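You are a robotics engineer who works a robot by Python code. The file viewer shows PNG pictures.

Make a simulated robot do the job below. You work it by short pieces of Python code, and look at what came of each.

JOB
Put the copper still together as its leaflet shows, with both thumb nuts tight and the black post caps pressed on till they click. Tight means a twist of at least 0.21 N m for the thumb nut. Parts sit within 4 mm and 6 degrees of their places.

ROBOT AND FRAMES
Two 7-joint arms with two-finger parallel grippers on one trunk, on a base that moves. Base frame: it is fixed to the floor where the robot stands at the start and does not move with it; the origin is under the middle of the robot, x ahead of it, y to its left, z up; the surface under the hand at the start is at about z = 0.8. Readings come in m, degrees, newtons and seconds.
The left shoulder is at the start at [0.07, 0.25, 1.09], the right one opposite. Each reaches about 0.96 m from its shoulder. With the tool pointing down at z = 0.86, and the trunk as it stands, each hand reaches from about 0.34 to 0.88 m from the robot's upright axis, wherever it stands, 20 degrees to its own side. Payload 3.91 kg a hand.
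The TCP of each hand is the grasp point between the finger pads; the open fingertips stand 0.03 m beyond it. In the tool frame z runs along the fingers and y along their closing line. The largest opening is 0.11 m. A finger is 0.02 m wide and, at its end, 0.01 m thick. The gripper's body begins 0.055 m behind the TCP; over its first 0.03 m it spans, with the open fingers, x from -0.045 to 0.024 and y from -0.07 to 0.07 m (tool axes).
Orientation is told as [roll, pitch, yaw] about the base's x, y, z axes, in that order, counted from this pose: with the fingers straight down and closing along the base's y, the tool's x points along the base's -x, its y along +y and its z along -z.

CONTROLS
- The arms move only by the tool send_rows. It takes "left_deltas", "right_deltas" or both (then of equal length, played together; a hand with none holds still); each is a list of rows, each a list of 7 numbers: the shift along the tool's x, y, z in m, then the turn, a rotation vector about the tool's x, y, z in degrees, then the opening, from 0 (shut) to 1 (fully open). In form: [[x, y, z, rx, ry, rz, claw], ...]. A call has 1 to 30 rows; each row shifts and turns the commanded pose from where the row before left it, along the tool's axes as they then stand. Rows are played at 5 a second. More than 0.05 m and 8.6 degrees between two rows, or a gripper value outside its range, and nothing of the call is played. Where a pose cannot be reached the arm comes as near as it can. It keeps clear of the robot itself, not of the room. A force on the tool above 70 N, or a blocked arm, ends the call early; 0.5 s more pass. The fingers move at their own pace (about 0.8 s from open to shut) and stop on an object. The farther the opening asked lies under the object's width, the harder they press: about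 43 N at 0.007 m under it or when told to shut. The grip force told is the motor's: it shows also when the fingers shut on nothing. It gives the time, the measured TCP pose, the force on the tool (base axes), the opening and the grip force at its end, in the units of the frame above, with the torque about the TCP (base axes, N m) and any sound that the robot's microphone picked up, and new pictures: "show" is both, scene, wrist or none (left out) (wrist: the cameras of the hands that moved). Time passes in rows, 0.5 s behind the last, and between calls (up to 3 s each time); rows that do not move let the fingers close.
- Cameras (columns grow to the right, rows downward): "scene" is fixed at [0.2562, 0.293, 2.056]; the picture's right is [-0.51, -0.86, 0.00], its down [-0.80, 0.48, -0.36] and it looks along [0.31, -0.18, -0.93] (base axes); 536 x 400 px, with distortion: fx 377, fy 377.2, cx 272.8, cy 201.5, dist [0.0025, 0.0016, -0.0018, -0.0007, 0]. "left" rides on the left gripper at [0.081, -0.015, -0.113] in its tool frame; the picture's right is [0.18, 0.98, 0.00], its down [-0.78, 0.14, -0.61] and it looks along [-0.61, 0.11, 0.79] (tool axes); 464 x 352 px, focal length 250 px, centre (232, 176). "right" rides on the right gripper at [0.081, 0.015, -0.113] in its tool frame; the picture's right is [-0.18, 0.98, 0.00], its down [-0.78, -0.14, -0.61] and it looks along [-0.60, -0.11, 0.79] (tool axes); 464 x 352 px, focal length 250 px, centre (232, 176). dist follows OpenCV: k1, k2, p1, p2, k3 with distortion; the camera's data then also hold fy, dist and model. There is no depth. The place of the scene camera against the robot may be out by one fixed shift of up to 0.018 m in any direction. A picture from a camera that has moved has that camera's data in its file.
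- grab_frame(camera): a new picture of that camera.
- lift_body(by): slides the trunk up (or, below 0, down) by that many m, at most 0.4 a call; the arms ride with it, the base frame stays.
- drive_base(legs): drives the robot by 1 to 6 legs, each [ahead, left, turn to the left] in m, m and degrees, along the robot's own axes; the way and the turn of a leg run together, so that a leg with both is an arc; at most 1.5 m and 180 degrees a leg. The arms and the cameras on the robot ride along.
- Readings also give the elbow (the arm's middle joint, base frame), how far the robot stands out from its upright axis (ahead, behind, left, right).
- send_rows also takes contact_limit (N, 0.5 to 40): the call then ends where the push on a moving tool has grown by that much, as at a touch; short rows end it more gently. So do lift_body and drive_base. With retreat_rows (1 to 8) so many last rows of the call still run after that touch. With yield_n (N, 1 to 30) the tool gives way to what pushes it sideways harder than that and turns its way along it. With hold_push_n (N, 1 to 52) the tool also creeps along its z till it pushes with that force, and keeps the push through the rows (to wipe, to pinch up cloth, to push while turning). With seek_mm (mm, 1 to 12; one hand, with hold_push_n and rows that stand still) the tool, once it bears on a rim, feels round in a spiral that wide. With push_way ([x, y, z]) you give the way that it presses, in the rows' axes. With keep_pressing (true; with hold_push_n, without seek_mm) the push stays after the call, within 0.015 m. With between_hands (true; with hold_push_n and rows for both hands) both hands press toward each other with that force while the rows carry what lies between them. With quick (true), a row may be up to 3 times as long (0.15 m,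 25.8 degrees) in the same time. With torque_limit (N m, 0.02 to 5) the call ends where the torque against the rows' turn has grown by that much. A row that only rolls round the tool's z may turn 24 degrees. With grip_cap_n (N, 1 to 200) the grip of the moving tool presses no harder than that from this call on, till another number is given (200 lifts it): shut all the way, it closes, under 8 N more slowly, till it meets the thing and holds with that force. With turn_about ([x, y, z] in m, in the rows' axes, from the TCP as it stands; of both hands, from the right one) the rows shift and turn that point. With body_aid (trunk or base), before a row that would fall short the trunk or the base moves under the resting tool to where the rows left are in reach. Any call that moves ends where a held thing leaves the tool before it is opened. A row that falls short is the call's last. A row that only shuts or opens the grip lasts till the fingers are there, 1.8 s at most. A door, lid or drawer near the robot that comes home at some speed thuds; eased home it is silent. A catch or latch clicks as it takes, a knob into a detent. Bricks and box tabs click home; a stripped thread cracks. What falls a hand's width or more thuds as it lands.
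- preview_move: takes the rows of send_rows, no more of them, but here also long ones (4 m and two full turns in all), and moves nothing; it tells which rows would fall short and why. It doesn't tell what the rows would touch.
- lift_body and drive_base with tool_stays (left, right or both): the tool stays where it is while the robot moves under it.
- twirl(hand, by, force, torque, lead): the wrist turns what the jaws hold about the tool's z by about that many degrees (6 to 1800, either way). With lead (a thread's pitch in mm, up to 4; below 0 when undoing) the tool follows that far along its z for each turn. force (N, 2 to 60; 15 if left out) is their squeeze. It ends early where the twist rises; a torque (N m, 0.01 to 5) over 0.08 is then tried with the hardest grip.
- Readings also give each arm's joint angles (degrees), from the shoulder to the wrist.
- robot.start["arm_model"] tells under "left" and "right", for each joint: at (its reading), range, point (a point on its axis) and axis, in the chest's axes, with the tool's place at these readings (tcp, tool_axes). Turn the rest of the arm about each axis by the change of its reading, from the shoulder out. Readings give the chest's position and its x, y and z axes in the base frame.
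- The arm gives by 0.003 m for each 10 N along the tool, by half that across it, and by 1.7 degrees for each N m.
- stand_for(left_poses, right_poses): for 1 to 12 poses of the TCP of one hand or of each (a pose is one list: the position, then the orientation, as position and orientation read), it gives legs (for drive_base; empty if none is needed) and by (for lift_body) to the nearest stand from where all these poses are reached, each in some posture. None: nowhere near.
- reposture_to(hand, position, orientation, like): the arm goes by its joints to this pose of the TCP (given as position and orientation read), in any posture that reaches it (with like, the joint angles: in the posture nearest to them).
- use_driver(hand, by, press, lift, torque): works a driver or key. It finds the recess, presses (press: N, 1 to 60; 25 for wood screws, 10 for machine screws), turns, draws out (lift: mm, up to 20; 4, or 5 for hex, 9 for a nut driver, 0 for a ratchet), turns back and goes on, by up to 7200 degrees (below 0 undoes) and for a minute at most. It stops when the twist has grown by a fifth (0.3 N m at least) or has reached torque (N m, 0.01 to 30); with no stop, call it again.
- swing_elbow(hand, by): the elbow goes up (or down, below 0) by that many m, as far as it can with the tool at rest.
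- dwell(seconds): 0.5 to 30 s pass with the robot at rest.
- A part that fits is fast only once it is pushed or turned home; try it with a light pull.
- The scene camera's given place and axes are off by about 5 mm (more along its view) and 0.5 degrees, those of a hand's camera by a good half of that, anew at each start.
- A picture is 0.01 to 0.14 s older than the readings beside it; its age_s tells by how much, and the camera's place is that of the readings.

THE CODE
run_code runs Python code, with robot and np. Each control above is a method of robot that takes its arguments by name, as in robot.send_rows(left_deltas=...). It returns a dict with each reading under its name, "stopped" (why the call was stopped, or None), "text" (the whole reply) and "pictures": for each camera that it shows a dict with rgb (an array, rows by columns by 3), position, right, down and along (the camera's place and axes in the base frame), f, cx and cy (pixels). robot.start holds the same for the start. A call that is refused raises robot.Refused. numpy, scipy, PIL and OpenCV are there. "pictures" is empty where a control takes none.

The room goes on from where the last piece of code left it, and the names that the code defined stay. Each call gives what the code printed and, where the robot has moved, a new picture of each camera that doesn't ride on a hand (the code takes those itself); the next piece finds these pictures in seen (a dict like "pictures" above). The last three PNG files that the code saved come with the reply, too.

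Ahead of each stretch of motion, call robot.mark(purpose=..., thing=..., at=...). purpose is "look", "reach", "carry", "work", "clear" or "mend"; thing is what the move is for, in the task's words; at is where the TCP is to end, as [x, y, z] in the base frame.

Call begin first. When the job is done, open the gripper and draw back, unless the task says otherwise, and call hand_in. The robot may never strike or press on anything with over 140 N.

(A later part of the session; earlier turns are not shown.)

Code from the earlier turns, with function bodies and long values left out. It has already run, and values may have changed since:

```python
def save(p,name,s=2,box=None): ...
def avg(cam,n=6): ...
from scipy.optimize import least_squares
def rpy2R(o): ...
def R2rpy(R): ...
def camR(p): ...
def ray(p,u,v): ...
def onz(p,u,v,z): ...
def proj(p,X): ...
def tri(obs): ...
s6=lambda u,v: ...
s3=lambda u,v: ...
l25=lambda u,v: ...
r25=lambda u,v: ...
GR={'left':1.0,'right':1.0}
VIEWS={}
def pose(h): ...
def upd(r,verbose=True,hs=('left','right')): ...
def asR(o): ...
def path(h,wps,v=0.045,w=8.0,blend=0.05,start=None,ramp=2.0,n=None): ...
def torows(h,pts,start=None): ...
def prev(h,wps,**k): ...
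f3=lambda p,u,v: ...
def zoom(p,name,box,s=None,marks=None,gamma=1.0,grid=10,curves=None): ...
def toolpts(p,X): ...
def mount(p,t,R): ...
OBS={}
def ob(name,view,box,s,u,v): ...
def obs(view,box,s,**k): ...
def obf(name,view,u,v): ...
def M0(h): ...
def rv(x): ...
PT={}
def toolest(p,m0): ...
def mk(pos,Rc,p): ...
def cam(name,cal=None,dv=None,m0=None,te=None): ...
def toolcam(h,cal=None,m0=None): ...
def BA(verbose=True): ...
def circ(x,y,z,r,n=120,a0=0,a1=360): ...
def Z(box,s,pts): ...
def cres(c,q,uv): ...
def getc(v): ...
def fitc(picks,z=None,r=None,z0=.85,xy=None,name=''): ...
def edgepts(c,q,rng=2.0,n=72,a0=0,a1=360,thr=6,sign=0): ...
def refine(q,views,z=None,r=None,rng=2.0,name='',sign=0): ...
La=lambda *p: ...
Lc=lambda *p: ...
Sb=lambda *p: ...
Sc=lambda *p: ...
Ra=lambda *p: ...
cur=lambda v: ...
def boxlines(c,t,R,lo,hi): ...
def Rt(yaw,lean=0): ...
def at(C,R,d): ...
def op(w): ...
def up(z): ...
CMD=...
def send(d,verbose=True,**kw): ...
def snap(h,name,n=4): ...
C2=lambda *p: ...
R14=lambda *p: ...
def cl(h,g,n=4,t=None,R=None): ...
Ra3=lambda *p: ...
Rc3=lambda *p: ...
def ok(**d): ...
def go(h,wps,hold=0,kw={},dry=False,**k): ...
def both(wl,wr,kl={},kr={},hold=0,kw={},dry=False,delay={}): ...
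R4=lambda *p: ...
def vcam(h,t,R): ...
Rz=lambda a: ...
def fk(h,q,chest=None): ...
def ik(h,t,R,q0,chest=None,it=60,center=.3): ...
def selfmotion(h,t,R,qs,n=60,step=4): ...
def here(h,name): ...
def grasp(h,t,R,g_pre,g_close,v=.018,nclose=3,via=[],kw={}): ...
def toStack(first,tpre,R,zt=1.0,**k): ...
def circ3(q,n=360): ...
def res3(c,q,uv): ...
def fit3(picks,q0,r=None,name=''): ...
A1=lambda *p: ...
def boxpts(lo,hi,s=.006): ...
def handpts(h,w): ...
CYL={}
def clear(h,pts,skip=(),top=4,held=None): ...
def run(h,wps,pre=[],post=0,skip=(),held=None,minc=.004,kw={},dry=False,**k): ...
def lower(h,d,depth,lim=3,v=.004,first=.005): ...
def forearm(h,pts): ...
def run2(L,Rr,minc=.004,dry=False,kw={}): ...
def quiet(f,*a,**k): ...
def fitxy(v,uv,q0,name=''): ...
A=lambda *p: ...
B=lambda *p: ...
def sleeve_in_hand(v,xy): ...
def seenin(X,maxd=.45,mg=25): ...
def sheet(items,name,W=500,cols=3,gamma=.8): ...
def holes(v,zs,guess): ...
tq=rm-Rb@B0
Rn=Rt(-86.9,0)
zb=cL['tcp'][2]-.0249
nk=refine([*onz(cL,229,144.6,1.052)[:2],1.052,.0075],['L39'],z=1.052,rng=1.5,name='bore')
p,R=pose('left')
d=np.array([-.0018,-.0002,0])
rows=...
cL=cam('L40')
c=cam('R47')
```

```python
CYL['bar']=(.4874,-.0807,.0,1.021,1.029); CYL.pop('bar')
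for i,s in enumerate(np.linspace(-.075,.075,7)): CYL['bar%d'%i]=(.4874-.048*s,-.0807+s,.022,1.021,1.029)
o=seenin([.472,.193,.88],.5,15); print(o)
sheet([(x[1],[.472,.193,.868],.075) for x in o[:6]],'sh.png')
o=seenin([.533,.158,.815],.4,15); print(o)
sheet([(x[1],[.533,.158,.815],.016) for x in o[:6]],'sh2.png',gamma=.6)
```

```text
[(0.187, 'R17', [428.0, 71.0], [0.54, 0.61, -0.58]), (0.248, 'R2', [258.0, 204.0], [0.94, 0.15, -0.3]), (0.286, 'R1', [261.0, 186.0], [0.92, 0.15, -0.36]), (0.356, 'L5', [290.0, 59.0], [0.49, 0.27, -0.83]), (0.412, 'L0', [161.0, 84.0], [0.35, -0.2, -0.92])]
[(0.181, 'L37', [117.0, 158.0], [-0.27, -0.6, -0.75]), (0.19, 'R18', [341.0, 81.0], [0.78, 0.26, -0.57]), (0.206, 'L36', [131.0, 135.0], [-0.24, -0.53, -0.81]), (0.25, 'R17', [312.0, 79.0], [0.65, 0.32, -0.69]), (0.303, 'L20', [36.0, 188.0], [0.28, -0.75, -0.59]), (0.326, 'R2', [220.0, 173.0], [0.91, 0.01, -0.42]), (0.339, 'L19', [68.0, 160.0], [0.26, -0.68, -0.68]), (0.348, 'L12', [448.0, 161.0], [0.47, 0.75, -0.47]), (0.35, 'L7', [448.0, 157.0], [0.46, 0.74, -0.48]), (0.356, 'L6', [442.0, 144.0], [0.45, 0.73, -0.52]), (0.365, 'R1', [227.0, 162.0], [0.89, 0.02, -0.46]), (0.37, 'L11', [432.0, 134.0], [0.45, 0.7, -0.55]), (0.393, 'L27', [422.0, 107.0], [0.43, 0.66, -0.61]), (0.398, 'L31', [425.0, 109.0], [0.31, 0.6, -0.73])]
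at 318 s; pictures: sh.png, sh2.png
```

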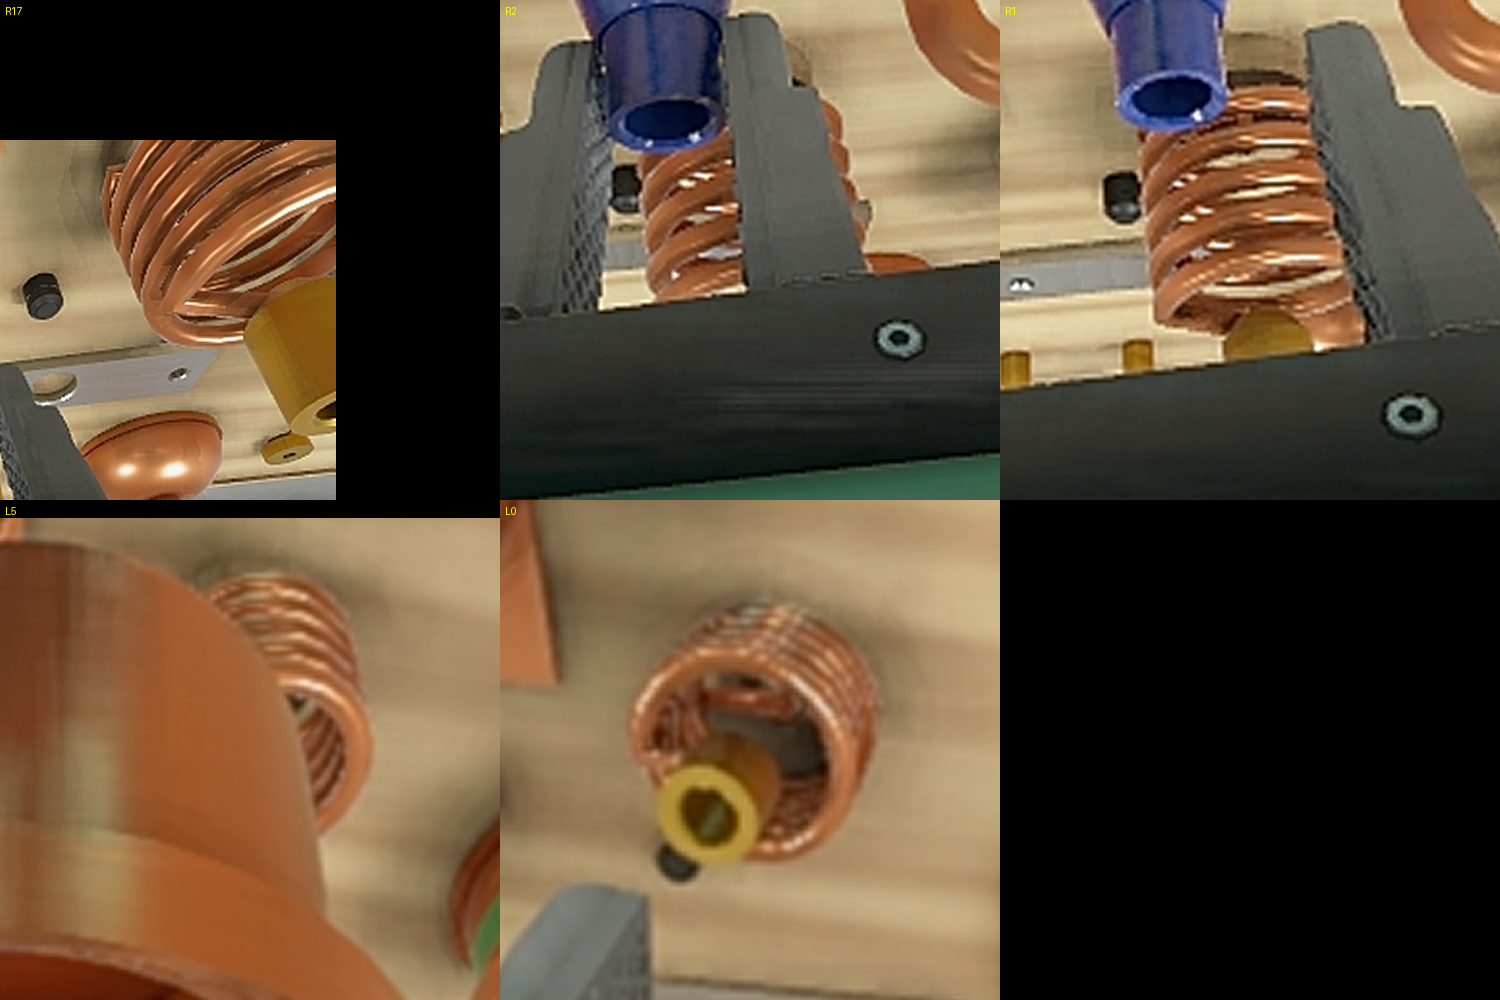

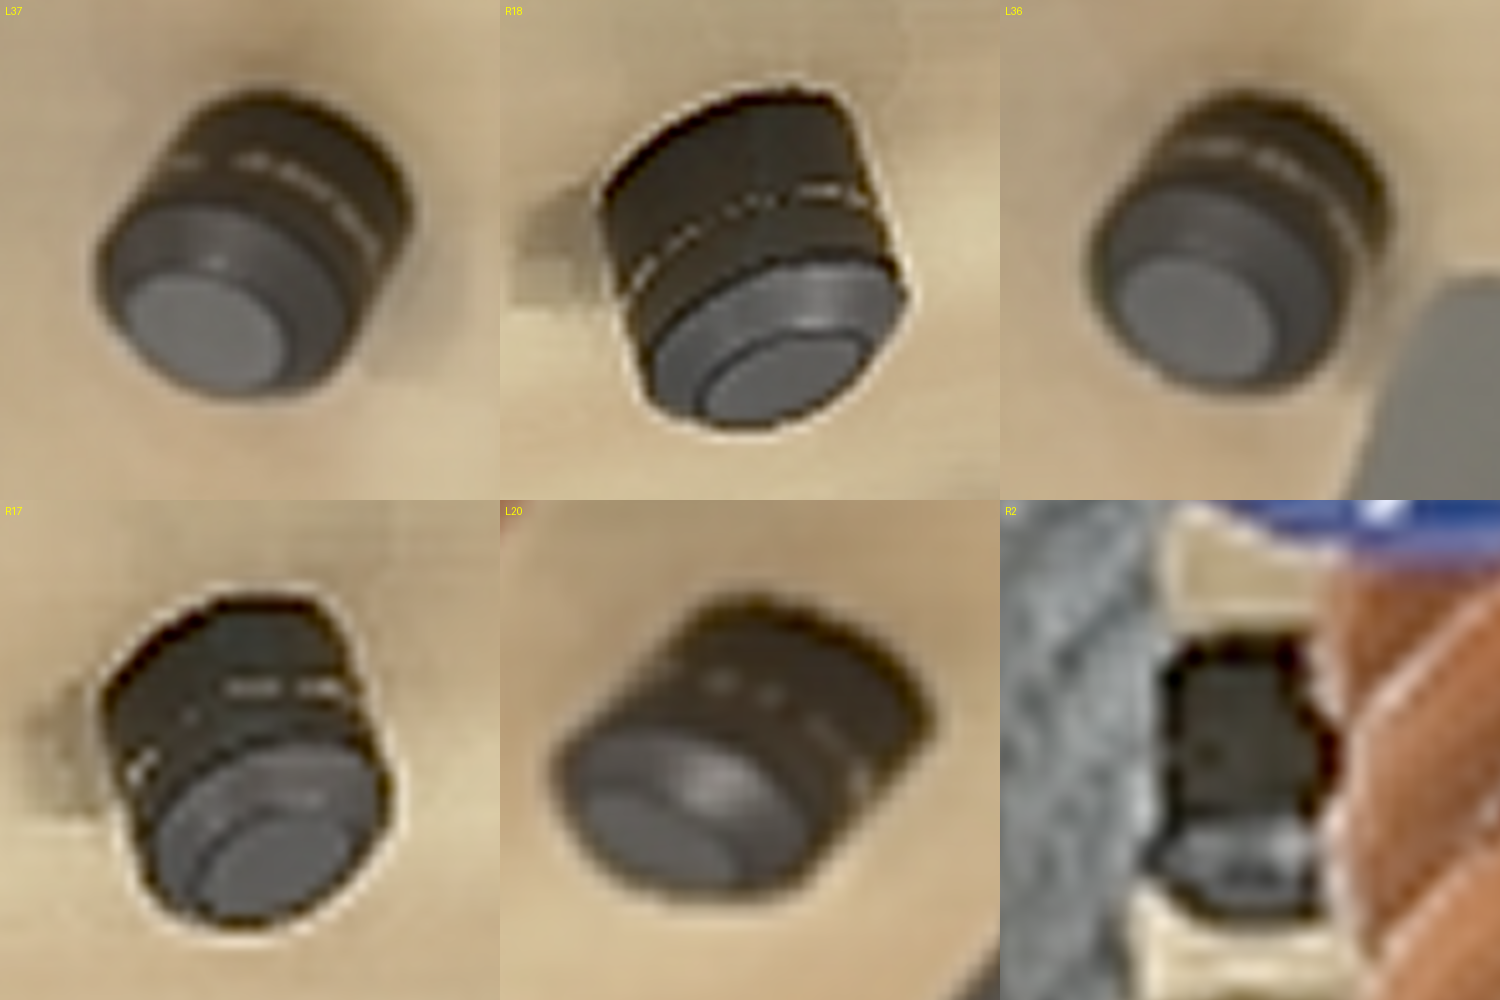

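```python
def cross_pt(v,X,rad,px,W=500):
    c=cam(v); u=proj(c,[X])[0]; d=(np.array(X)-c['position'])@c['along']; h=rad/d*c['f']
    return c,u[0]-h+px[0]/W*2*h,u[1]-h+px[1]/W*2*h
X=[.533,.158,.815]
t,e=tri([cross_pt('L37',X,.016,(204,332)),cross_pt('R18',X,.016,(283,380)),cross_pt('L36',X,.016,(198,317)),cross_pt('R17',X,.016,(272,368))]); print(t,e)
qt=refine([*t,.005],['L37','L36','R18'],rng=1.2,name='top')
def capcurves(c,x,y,zt): return [proj(c,circ(x,y,zt,.005,16)),proj(c,circ(x,y,zt-.003,.008,24)),proj(c,circ(x,y,zt-.016,.008,24))]
for v,f in (('L37','a.png'),('R18','b.png')):
    c=cam(v); u=proj(c,[X])[0]; zoom(VIEWS[v],f,(u[0]-25,u[1]-25,u[0]+25,u[1]+25),16,curves=capcurves(c,*qt[:3]),gamma=.6)
for yaw in (-120,-100,-87,-60,-45,-30,-15,0,20):
    print(yaw,end=' '); clear('left',[(np.array([.533,.158,z]),Rt(yaw,0),op(.036)) for z in (.90,.87,.841)],top=2)
```

```text
[0.5334 0.1581 0.8244] [array([-0.2,  0.6]), array([ 0.3, -0.6]), array([0.9, 0.8]), array([ 0.7, -0.5])]
top [0.5334 0.1581 0.8249 0.0049] med 0.28 187
a.png box (92, 133) scale 16
b.png box (316, 56) scale 16
-120 clearance left [('coiltop', -2, 'body', 2), ('coil', 1, 'body', 2)]
-100 clearance left [('coiltop', -6, 'body', 2), ('coil', 1, 'fing', 1)]
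-87 clearance left [('coiltop', 0, 'body', 2), ('coil', 1, 'body', 2)]
-60 clearance left [('coil', 5, 'body', 2), ('coiltop', 16, 'cam', 2)]
-45 clearance left [('coil', 12, 'body', 2), ('coiltop', 16, 'cam', 2)]
-30 clearance left [('coil', 14, 'body', 2), ('coiltop', 16, 'cam', 2)]
-15 clearance left [('coil', 12, 'body', 2), ('coiltop', 16, 'cam', 2)]
0 clearance left [('coil', 5, 'body', 2), ('coiltop', 23, 'cam', 2)]
20 clearance left [('coil', 1, 'body', 2), ('coiltop', 7, 'body', 2)]
at 318 s; pictures: a.png, b.png
```

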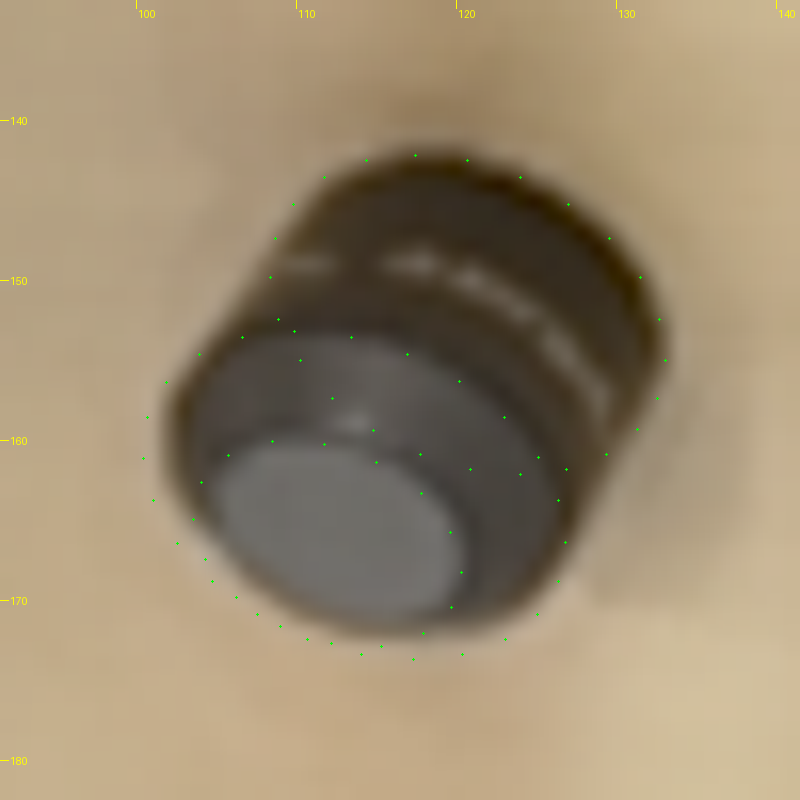

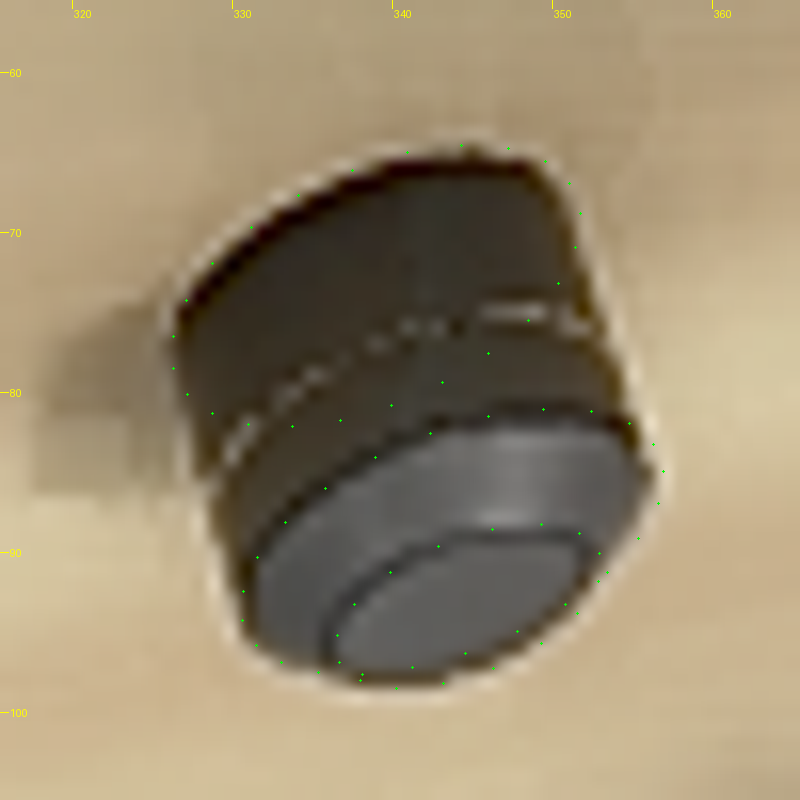

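```python
PT['cap1']=qt[:3].copy(); OBS.pop('cap1',None)
p,R=pose('left'); Rk=Rt(-30,0); tk=np.array([.5334,.1581,.842])
wps=[(p+[0,0,.05],R,op(.056)),((.52,.06,1.115),Rt(-62,0),op(.045)),((tk[0]+.003,tk[1]-.005,.99),Rt(-33,0),op(.036)),((tk[0],tk[1],.876),Rk,op(.036))]
K=dict(v=[.025,.045,.045,.03],blend=[.02,.07,.04],start=(p,R,op(.056)))
pts=path('left',wps,**K); clear('left',pts[2:]); forearm('left',pts)
rows=[[0,0,0,0,0,0,op(.056)]]*2+torows('left',pts); ok(left=rows)
robot.mark(purpose='reach',thing='black post cap',at=tk.tolist())
r=send({'left':rows})
snap('left','L41'); snap('right','R48'); cL=cam('L41'); c=cam('R48'); print(cL['tcp'])
zoom(VIEWS['L41'],'b.png',(0,0,464,352),3,curves=capcurves(cL,*qt[:3])+[proj(cL,circ(.472,.193,.919,.0137))],gamma=.8,grid=20)
zoom(VIEWS['R48'],'a.png',(330,100,464,220),9,gamma=.8,grid=20)
```

```text
clearance left [('neck', 24, 'fing', 0), ('coil', 31, 'fing', 12), ('rodL', 31, 'fing', 3), ('coiltop', 34, 'body', 12)]
forearm left 104 ('bar6', 14) end q [  99.   40. -105.  111.   93.  -79.   39.] elbow [0.38 0.49 1.14]
t 322.4 stopped: None
  left [0.5339, 0.1571, 0.8761] [0.0, -0.3, -30.3] F [0.3, -0.2, 0.4] T [0.01, 0.02, -0.02] open 0.0358 grip 0.0 q [96.8, 40.7, -101.7, 111.2, 91.8, -81.1, 39.6]
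  extra {"left joints allow a turn about the tool's z of": [210.0, -130.0]}
   read-cmd left [ 0.5 -1.   0.1] [-0.15 -0.26 -0.3 ]
   snap L41 cam-read [-0.6  1.  -0. ] [ 0.23 -0.06  0.04]
   snap R48 cam-read [-1.   1.9  0.5] [ 0.01 -0.04  0.1 ]
[0.5337 0.1577 0.8761]
b.png box (0, 0) scale 3
a.png box (330, 100) scale 9
at 322 s; pictures: scene, b.png, a.png
```

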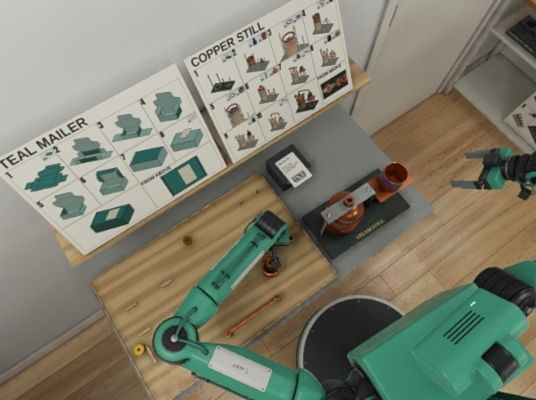

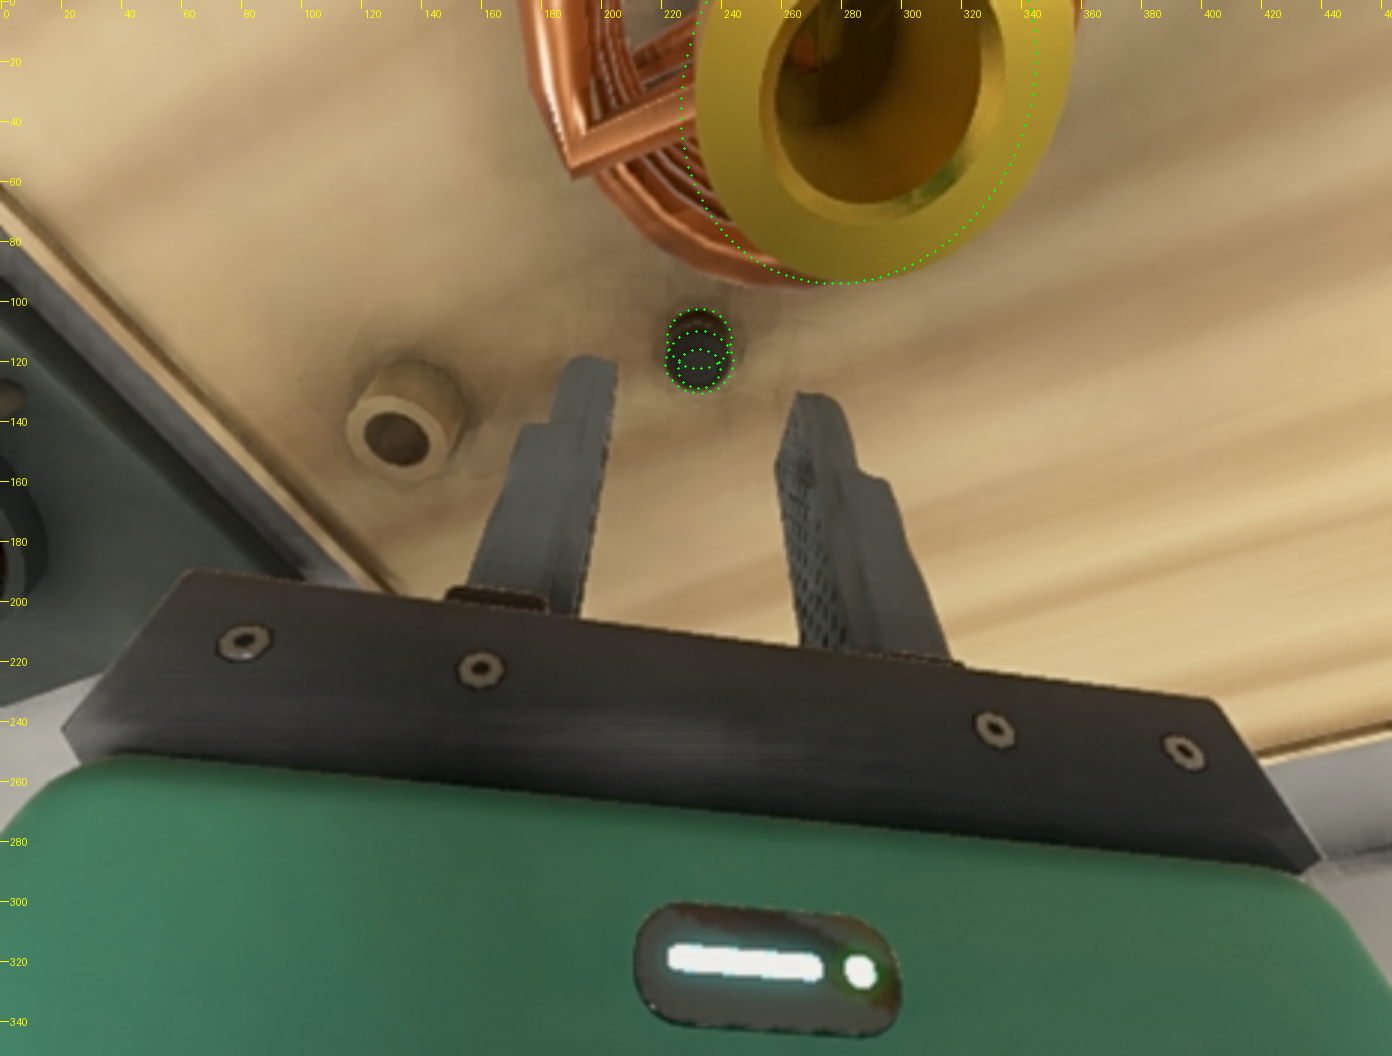

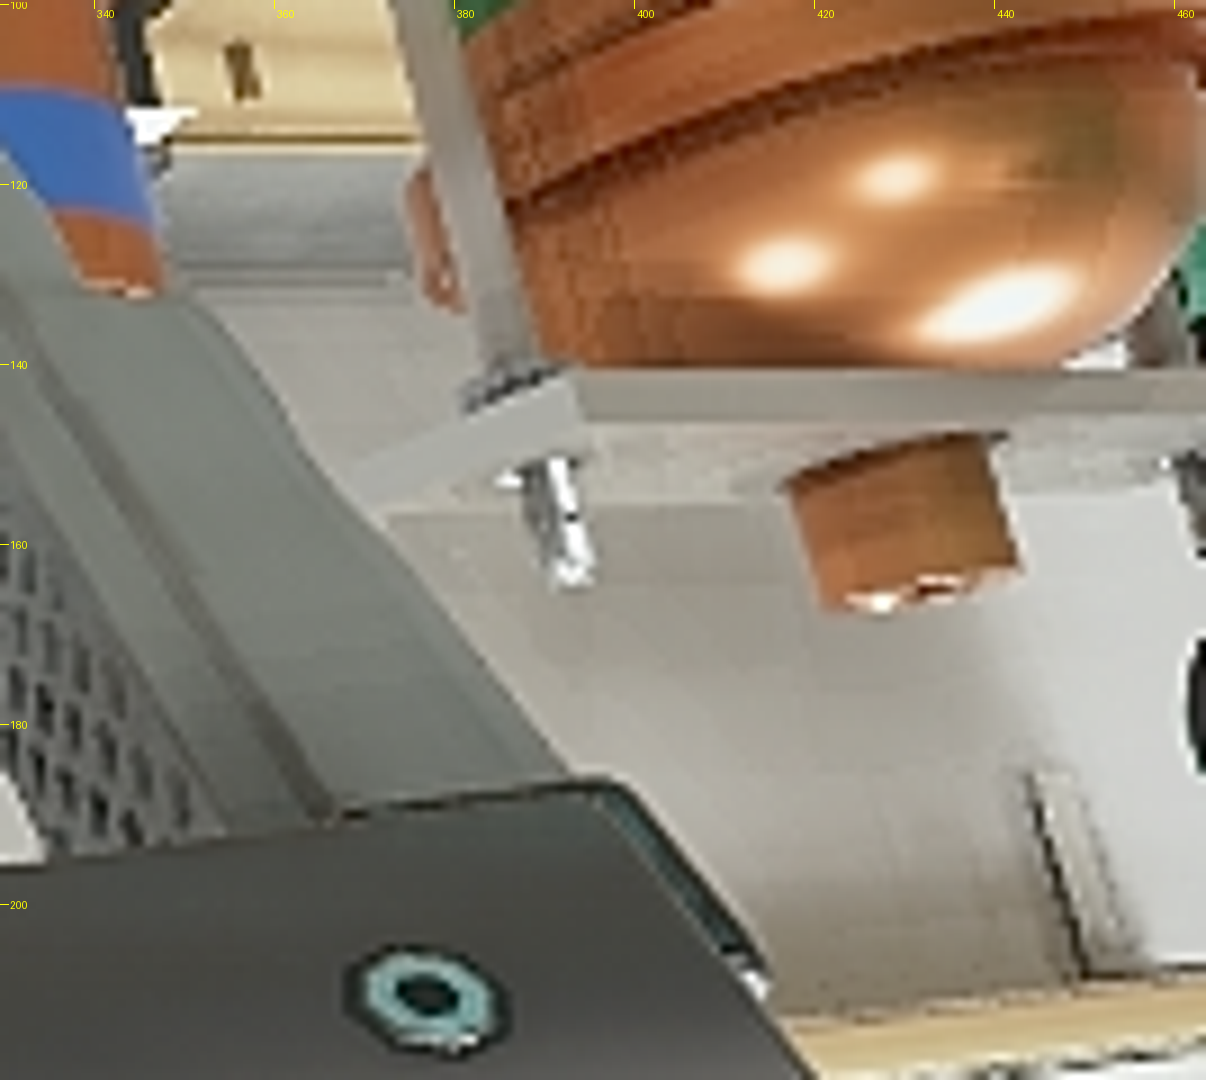

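```python
uv=Z((0,0),3,[(697,60),(705,150),(740,222),(800,268),(870,281),(940,262),(1010,205),(1058,120),(1075,30),(703,5)])
c0=cam('L0')
def fitz(z):
    s=least_squares(lambda x:cres(cL,[x[0],x[1],z,x[2]],np.array(uv)),[.473,.194,.014],x_scale=.001); return [*s.x[:2],z,s.x[2]]
for z in (.915,.919,.923,.927): print(np.round(fitz(z),4))
qs=refine(fitz(.921),['L41','L0',('R17',0,360)],rng=2,name='sock'); qs=refine(qs,['L41','L0','R17'],rng=1.5,name='sock')
c=cam('R17'); zoom(VIEWS['R17'],'a.png',(380,0,464,170),6,curves=[proj(c,circ(*qs,60)),proj(c,circ(*qs[:2],qs[2]-.022,qs[3],60)),proj(c,circ(*qs[:2],.89,.03,60))],gamma=.8)
u=proj(c0,[qs[:3]])[0]; zoom(VIEWS['L0'],'b.png',(u[0]-30,u[1]-40,u[0]+40,u[1]+25),12,curves=[proj(c0,circ(*qs,30))],gamma=.8)
```

```text
[0.4723 0.1957 0.915  0.0154]
[0.4715 0.1951 0.919  0.0145]
[0.4706 0.1945 0.923  0.0137]
[0.4697 0.1939 0.927  0.0128]
sock [0.4705 0.1941 0.9249 0.0131] med 0.22 124
sock [0.4705 0.194  0.9252 0.0131] med 0.19 119
a.png box (380, 0) scale 6
b.png box (124, 54) scale 12
at 322 s; pictures: a.png, b.png
```

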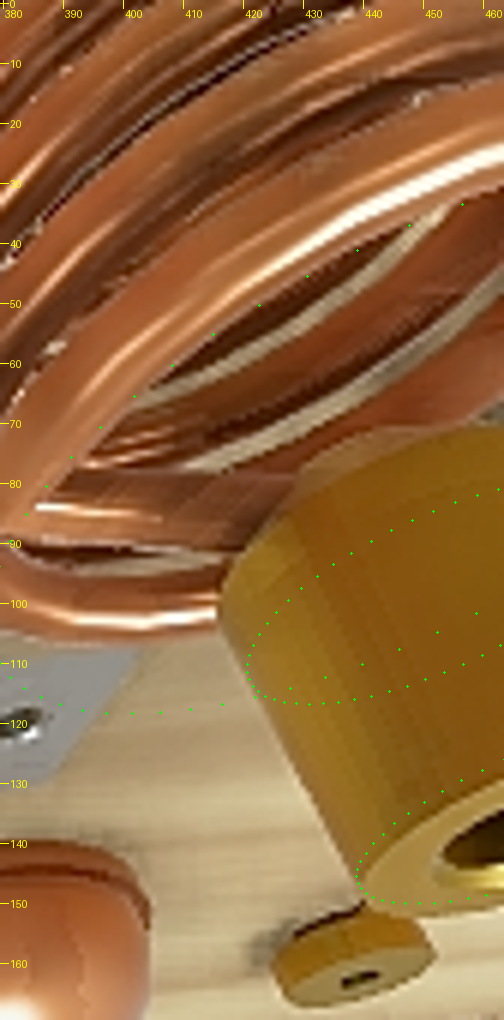

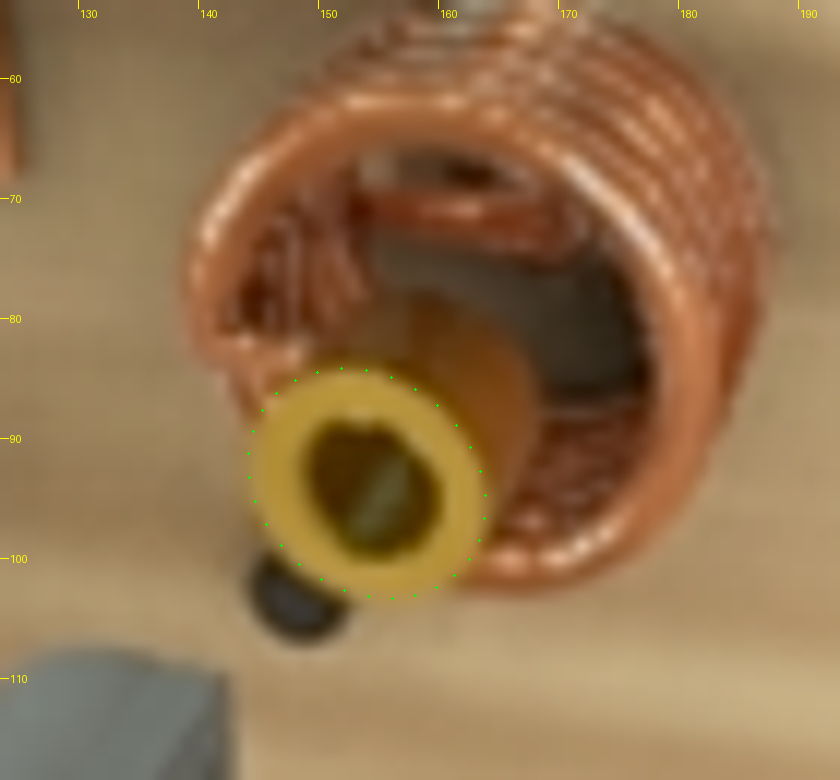

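```python
CYL['coil']=(.4705,.194,.032,.8,.888); CYL['coiltop']=(.4705,.194,.0135,.8,.926); PT['sock']=qs[:3].copy()
p,R=pose('left'); d=tk-cL['tcp']; print(d*1e3)
robot.mark(purpose='reach',thing='black post cap',at=tk.tolist())
rows=torows('left',path('left',[(p+d,Rk,op(.03))],v=.005,ramp=1))+[[0,0,0,0,0,0,op(.03)]]+[[0,0,0,0,0,0,0]]*3
ok(left=rows); r=send({'left':rows},contact_limit=8)
snap('left','L42'); cL=cam('L42'); print(cL['tcp'])
zoom(VIEWS['L42'],'b.png',(170,70,300,200),8,curves=capcurves(cL,*qt[:3]),gamma=.6,grid=20)
```

```text
[ -0.2655   0.3541 -34.0779]
t 325.2 stopped: None
  left [0.5335, 0.1591, 0.8417] [0.2, 0.1, -29.9] F [0.1, 0.0, 0.4] T [0.0, 0.0, 0.03] open 0.0148 grip 43.3 q [94.4, 39.9, -104.2, 110.3, 89.1, -78.3, 40.2]
  extra {'left_mean force': [-0.16, 0.12, 0.03], 'right_mean force': [-0.05, -0.2, 0.12], "left joints allow a turn about the tool's z of": [210.0, -130.0]}
   read-cmd left [ 0.5  0.6 -0.2] [ 0.07 -0.27 -0.2 ]
   snap L42 cam-read [ 1.  -1.6 -0.7] [-0.03 -0.01  0.02]
[0.534  0.1583 0.8413]
b.png box (170, 70) scale 8
at 325 s; pictures: scene, b.png
```

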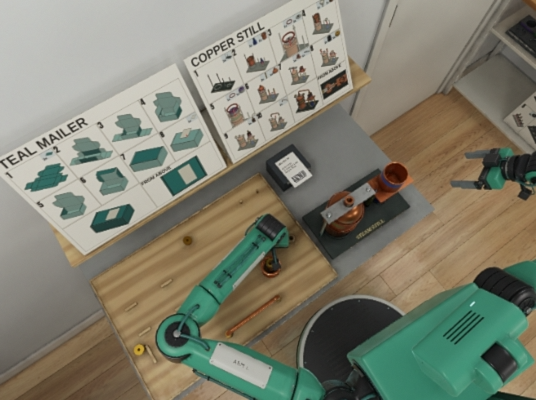

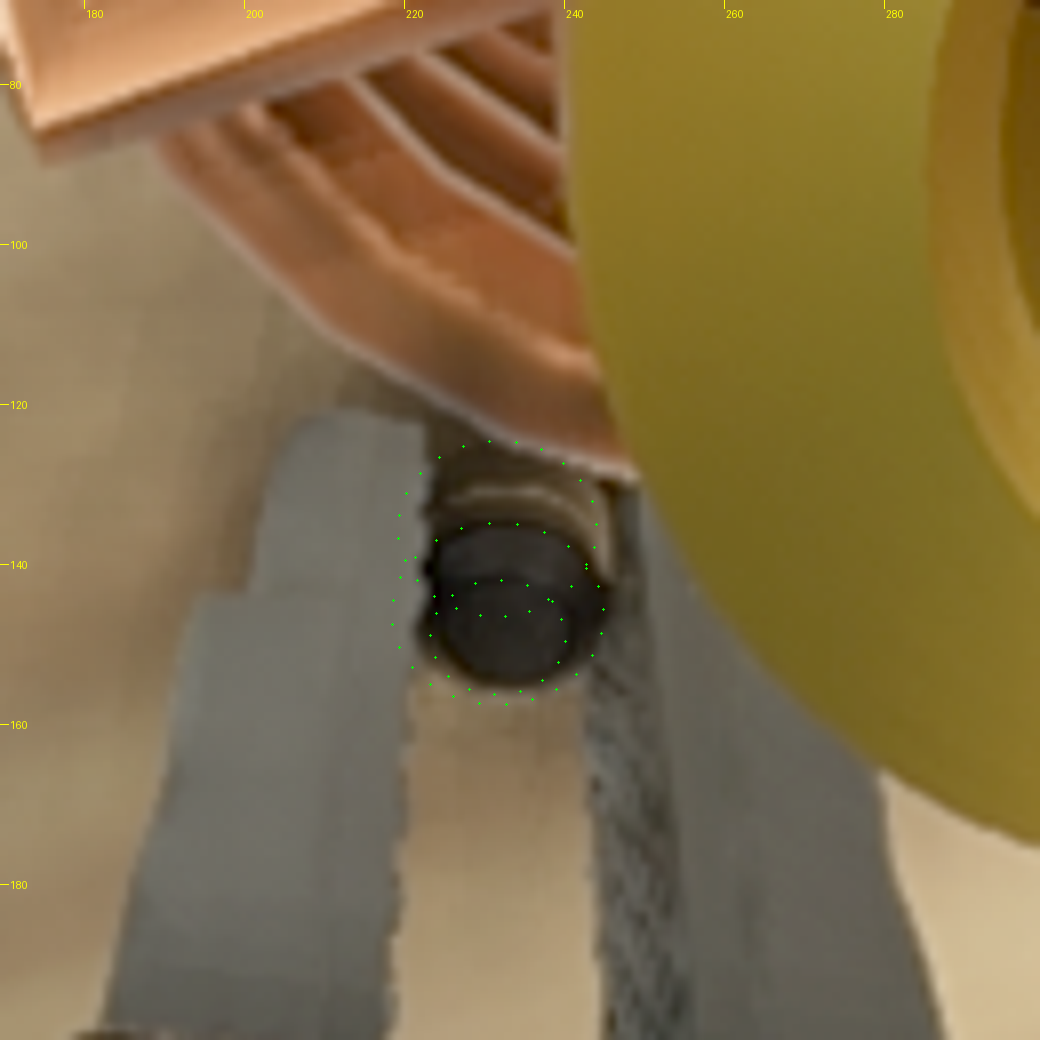

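```python
p,R=pose('left'); Rq=Rt(-87.4,0); P1=PT['post1']
held=np.concatenate([circ(0,0,z,.0076,12) for z in (.017,.0335)])
CYL['plate']=(.4958,-.2657,.068,.94,.946)
wps=[(p+[0,0,.06],R),((.525,.10,1.09),Rt(-48,0)),((.50,-.06,1.135),Rt(-80,0)),((P1[0],P1[1]+.004,1.115),Rq),((P1[0],P1[1]+.001,1.04),Rq),((P1[0],P1[1],.996),Rq)]
K=dict(v=[.025,.045,.045,.04,.022,.012],blend=[.025,.07,.05,.03,.01])
pts=path('left',wps,**K); forearm('left',pts); clear('left',pts[:-7],held=held); clear('left',pts+[(np.array([P1[0],P1[1],.978]),Rq,.14)],skip=('post1','plate','sl1'),held=held,top=6)
GR['left']=0; 
pts=[(a,b,op(.015)) for a,b,g in pts]; cmin=clear('left',pts,held=held,top=6)
rows=torows('left',path('left',wps,**K)); ok(left=rows); print(len(rows))
```

```text
forearm left 74 ('coiltop', 0) end q [106. -10. -94.  76. 107. -87.  -2.] elbow [0.44 0.16 1.2 ]
clearance left [('coiltop', 18, 'cam', 0), ('coil', 22, 'body', 0), ('bar0', 32, 'held', 16), ('cond', 38, 'held', 16)]
clearance left [('cond', 7, 'fing', 23), ('bar0', 9, 'body', 24), ('coiltop', 18, 'cam', 0), ('coil', 22, 'body', 0), ('rodRc', 25, 'body', 24), ('neck', 26, 'cam', 24)]
clearance left [('cond', 7, 'fing', 23), ('post1', 12, 'held', 23), ('plate', 17, 'held', 23), ('coiltop', 18, 'cam', 0), ('bar0', 21, 'fing', 19), ('sl1', 21, 'held', 23)]
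24
at 325 s; pictures: scene
```

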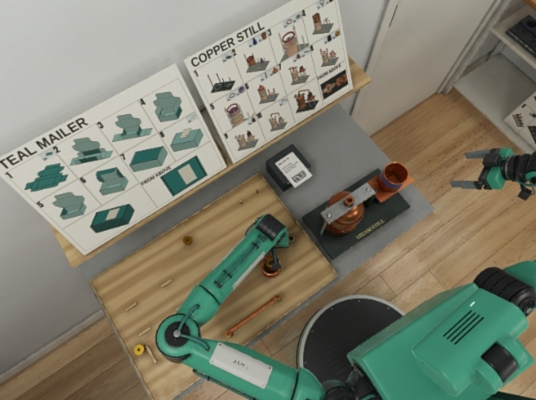

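```python
robot.mark(purpose='carry',thing='black post cap',at=[float(P1[0]),float(P1[1]),.98])
r=send({'left':rows})
snap('left','L43',n=8); snap('right','R49',n=8); cL=cam('L43'); c=cam('R49'); print(cL['tcp'],R2rpy(cL['R']))
t=cL['tcp']
zoom(VIEWS['L43'],'b.png',(150,50,320,220),7,curves=capcurves(cL,t[0],t[1],t[2]-.0165)+[proj(cL,circ(*P1,.0035,16)),proj(cL,circ(.4958,-.2657,1.016,.0375))],gamma=.7,grid=20)
zoom(VIEWS['R49'],'a.png',(300,60,400,160),10,curves=capcurves(c,t[0],t[1],t[2]-.0165)+[proj(c,circ(*P1,.0035,16))],gamma=.7,grid=20)
```

```text
t 330.3 stopped: None
  left [0.495, -0.2107, 0.9971] [0.2, 0.1, -87.1] F [-0.3, -0.6, -1.2] T [-0.03, 0.0, 0.0] open 0.0148 grip 43.7 q [104.3, -10.2, -91.2, 76.2, 104.3, -89.6, -1.0]
  extra {"left joints allow a turn about the tool's z of": [170.0, -180.0]}
   read-cmd left [-0.  -0.5  0.2] [ 0.18 -0.47  0.1 ]
   snap L43 cam-read [ 0.4 -0.7 -1.3] [-0.03  0.1  -0.11]
   snap R49 cam-read [-0.8  1.9  0.5] [ 0.02 -0.04  0.09]
[ 0.4951 -0.2111  0.9965] [  0.1391   0.0841 -87.1681]
b.png box (150, 50) scale 7
a.png box (300, 60) scale 10
at 330 s; pictures: scene, b.png, a.png
```

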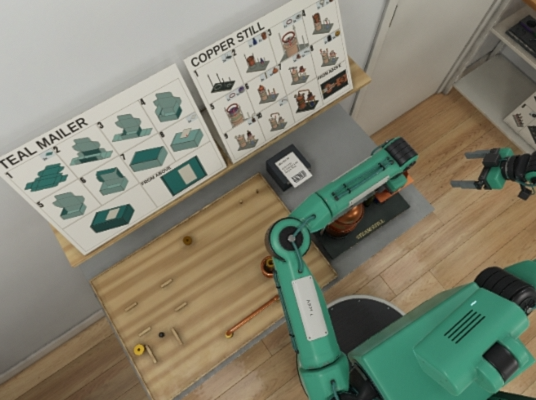

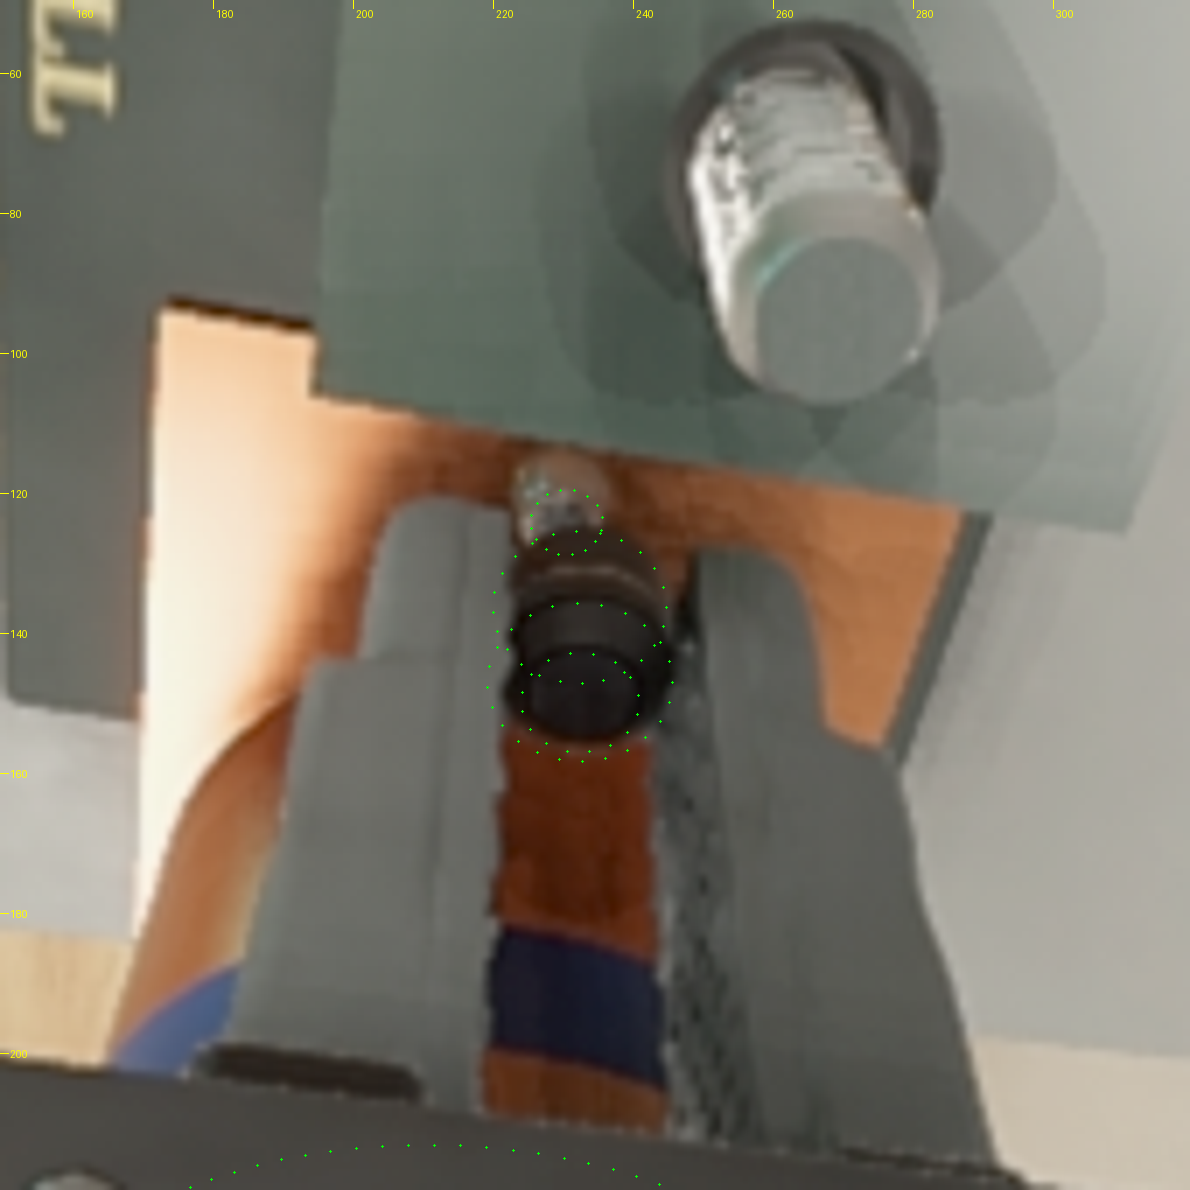

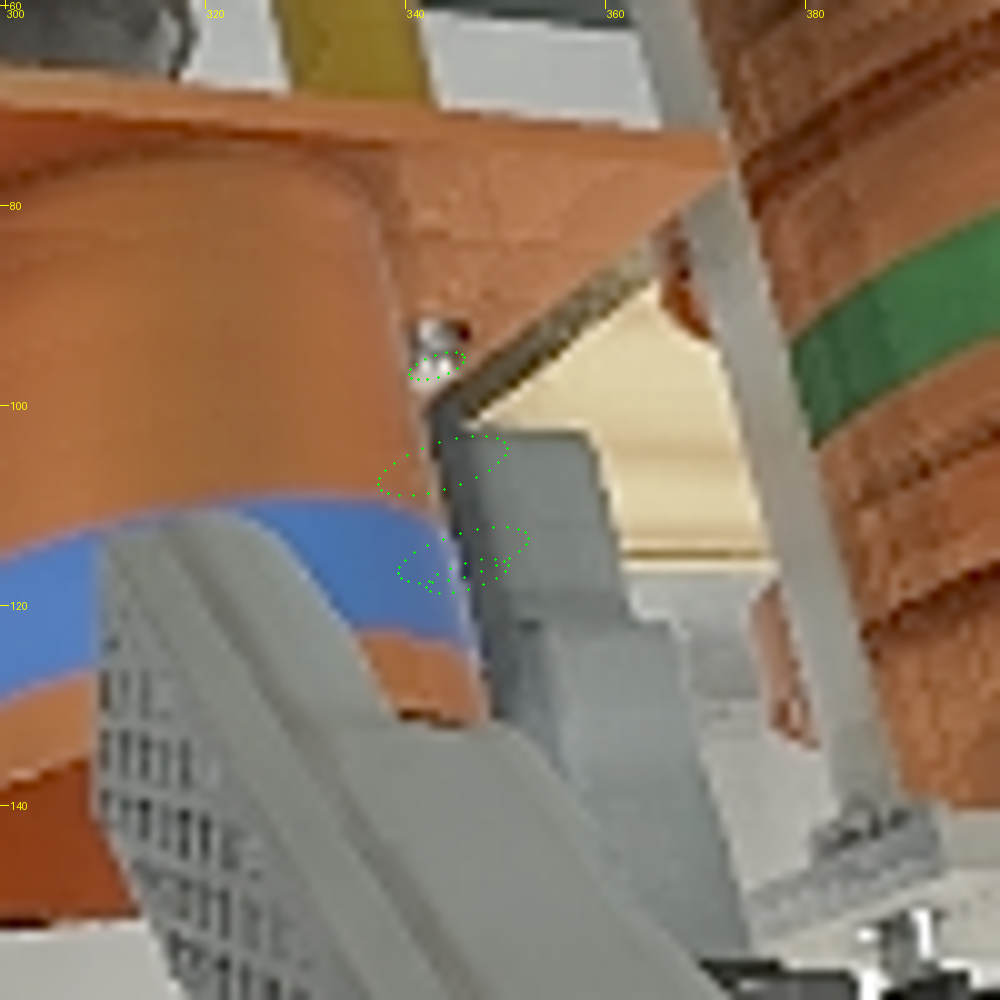

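```python
zt=t[2]-.0165
qc=refine([t[0],t[1]+.001,zt,.0049],['L43'],z=zt,r=.0049,rng=1.2,name='captop')
qh=refine([t[0],t[1]+.001,zt-.003,.0075],['L43'],z=zt-.003,r=.0075,rng=1.2,name='capsh')
def capcurves(c,x,y,zt): return [proj(c,circ(x,y,zt,.0049,16)),proj(c,circ(x,y,zt-.003,.0075,24)),proj(c,circ(x,y,zt-.017,.0075,24))]
zoom(VIEWS['L43'],'b.png',(210,105,256,162),20,curves=capcurves(cL,*qc[:3])+[proj(cL,circ(*P1,.0025,16)),proj(cL,circ(*P1[:2],.9457,.006,24))],gamma=.55,grid=5)
print('rod',onz(cL,*Z((150,50),7,[(838,320)])[0],1.046),PT['rodR'])
```

```text
captop [ 0.4957 -0.2101  0.98    0.0049] med 0.31 42
capsh [ 0.4953 -0.2098  0.977   0.0075] med 0.27 56
b.png box (210, 105) scale 20
rod [ 0.4904 -0.1525  1.046 ] [ 0.4909 -0.1527  1.0461]
at 330 s; pictures: b.png
```

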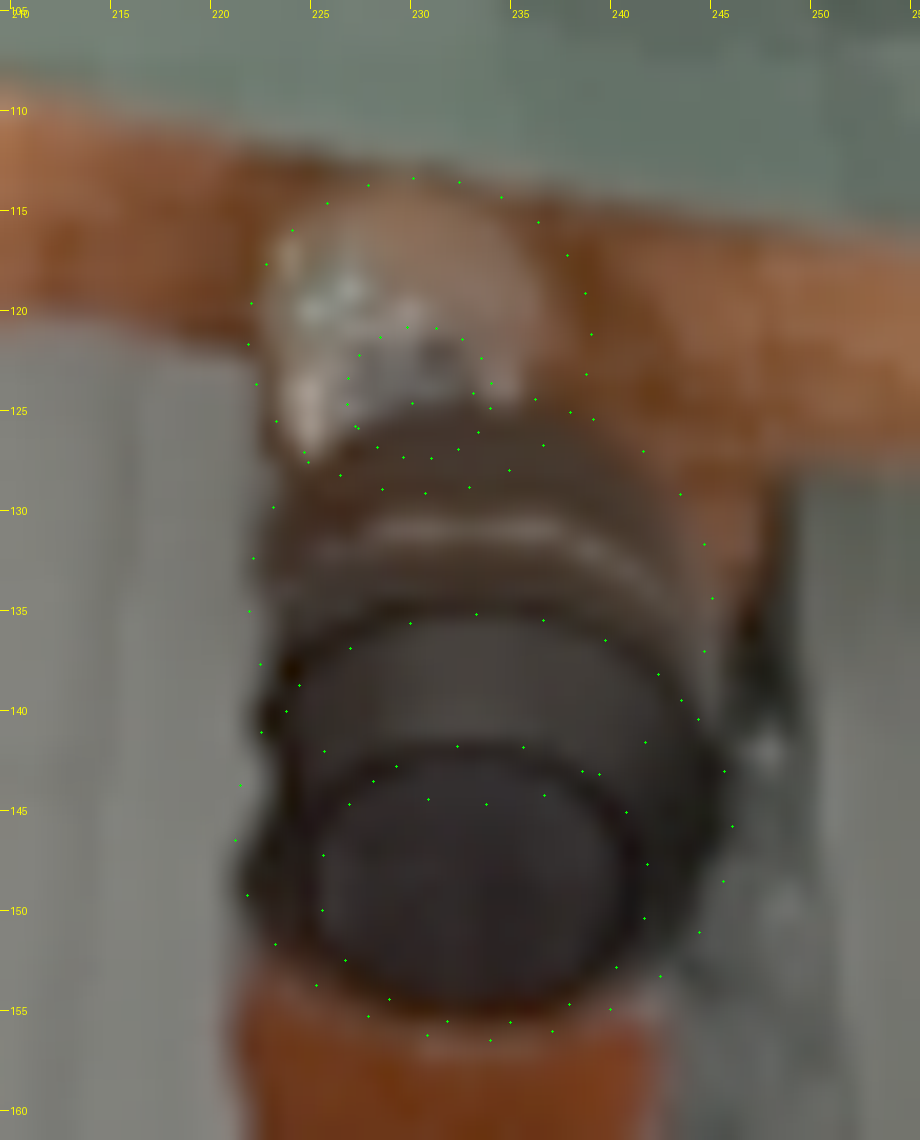

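```python
CAPT=cL['R'].T@(np.array([.4953,-.2099,zt])-cL['tcp']); print(CAPT)
p,R=pose('left'); CMD['left']=(p,R)
r=go('left',[(p+[-.0021,.0001,-.0095],R)],v=.004,ramp=1)
snap('left','L44',n=8); snap('right','R50',n=8); cL=cam('L44'); t=cL['tcp']; cp=t+cL['R']@CAPT; print(t,cp)
zoom(VIEWS['L44'],'b.png',(190,50,310,165),10,curves=capcurves(cL,*cp)+[proj(cL,circ(*P1,.0025,16)),proj(cL,circ(*PT['rodR'],.0027,16))],gamma=.6,grid=10)
```

```text
[0.0011 0.0002 0.0165]
t 331.4 stopped: None
  left [0.4926, -0.2109, 0.9871] [0.1, 0.1, -87.1] F [-0.3, -1.1, -0.1] T [-0.03, 0.02, 0.06] open 0.0148 grip 42.9 q [103.6, -10.1, -91.7, 77.0, 103.7, -89.0, -0.4]
  extra {"left joints allow a turn about the tool's z of": [170.0, -180.0]}
   read-cmd left [-0.3 -0.3 -0.5] [-0.01  0.1   0.  ]
   snap L44 cam-read [ 0.  -1.3  0.2] [-0.01  0.01 -0.12]
   snap R50 cam-read [-0.9  1.8  0.6] [ 0.01 -0.04  0.09]
[ 0.4926 -0.2116  0.9872] [ 0.4927 -0.2104  0.9707]
b.png box (190, 50) scale 10
at 331 s; pictures: scene, b.png
```

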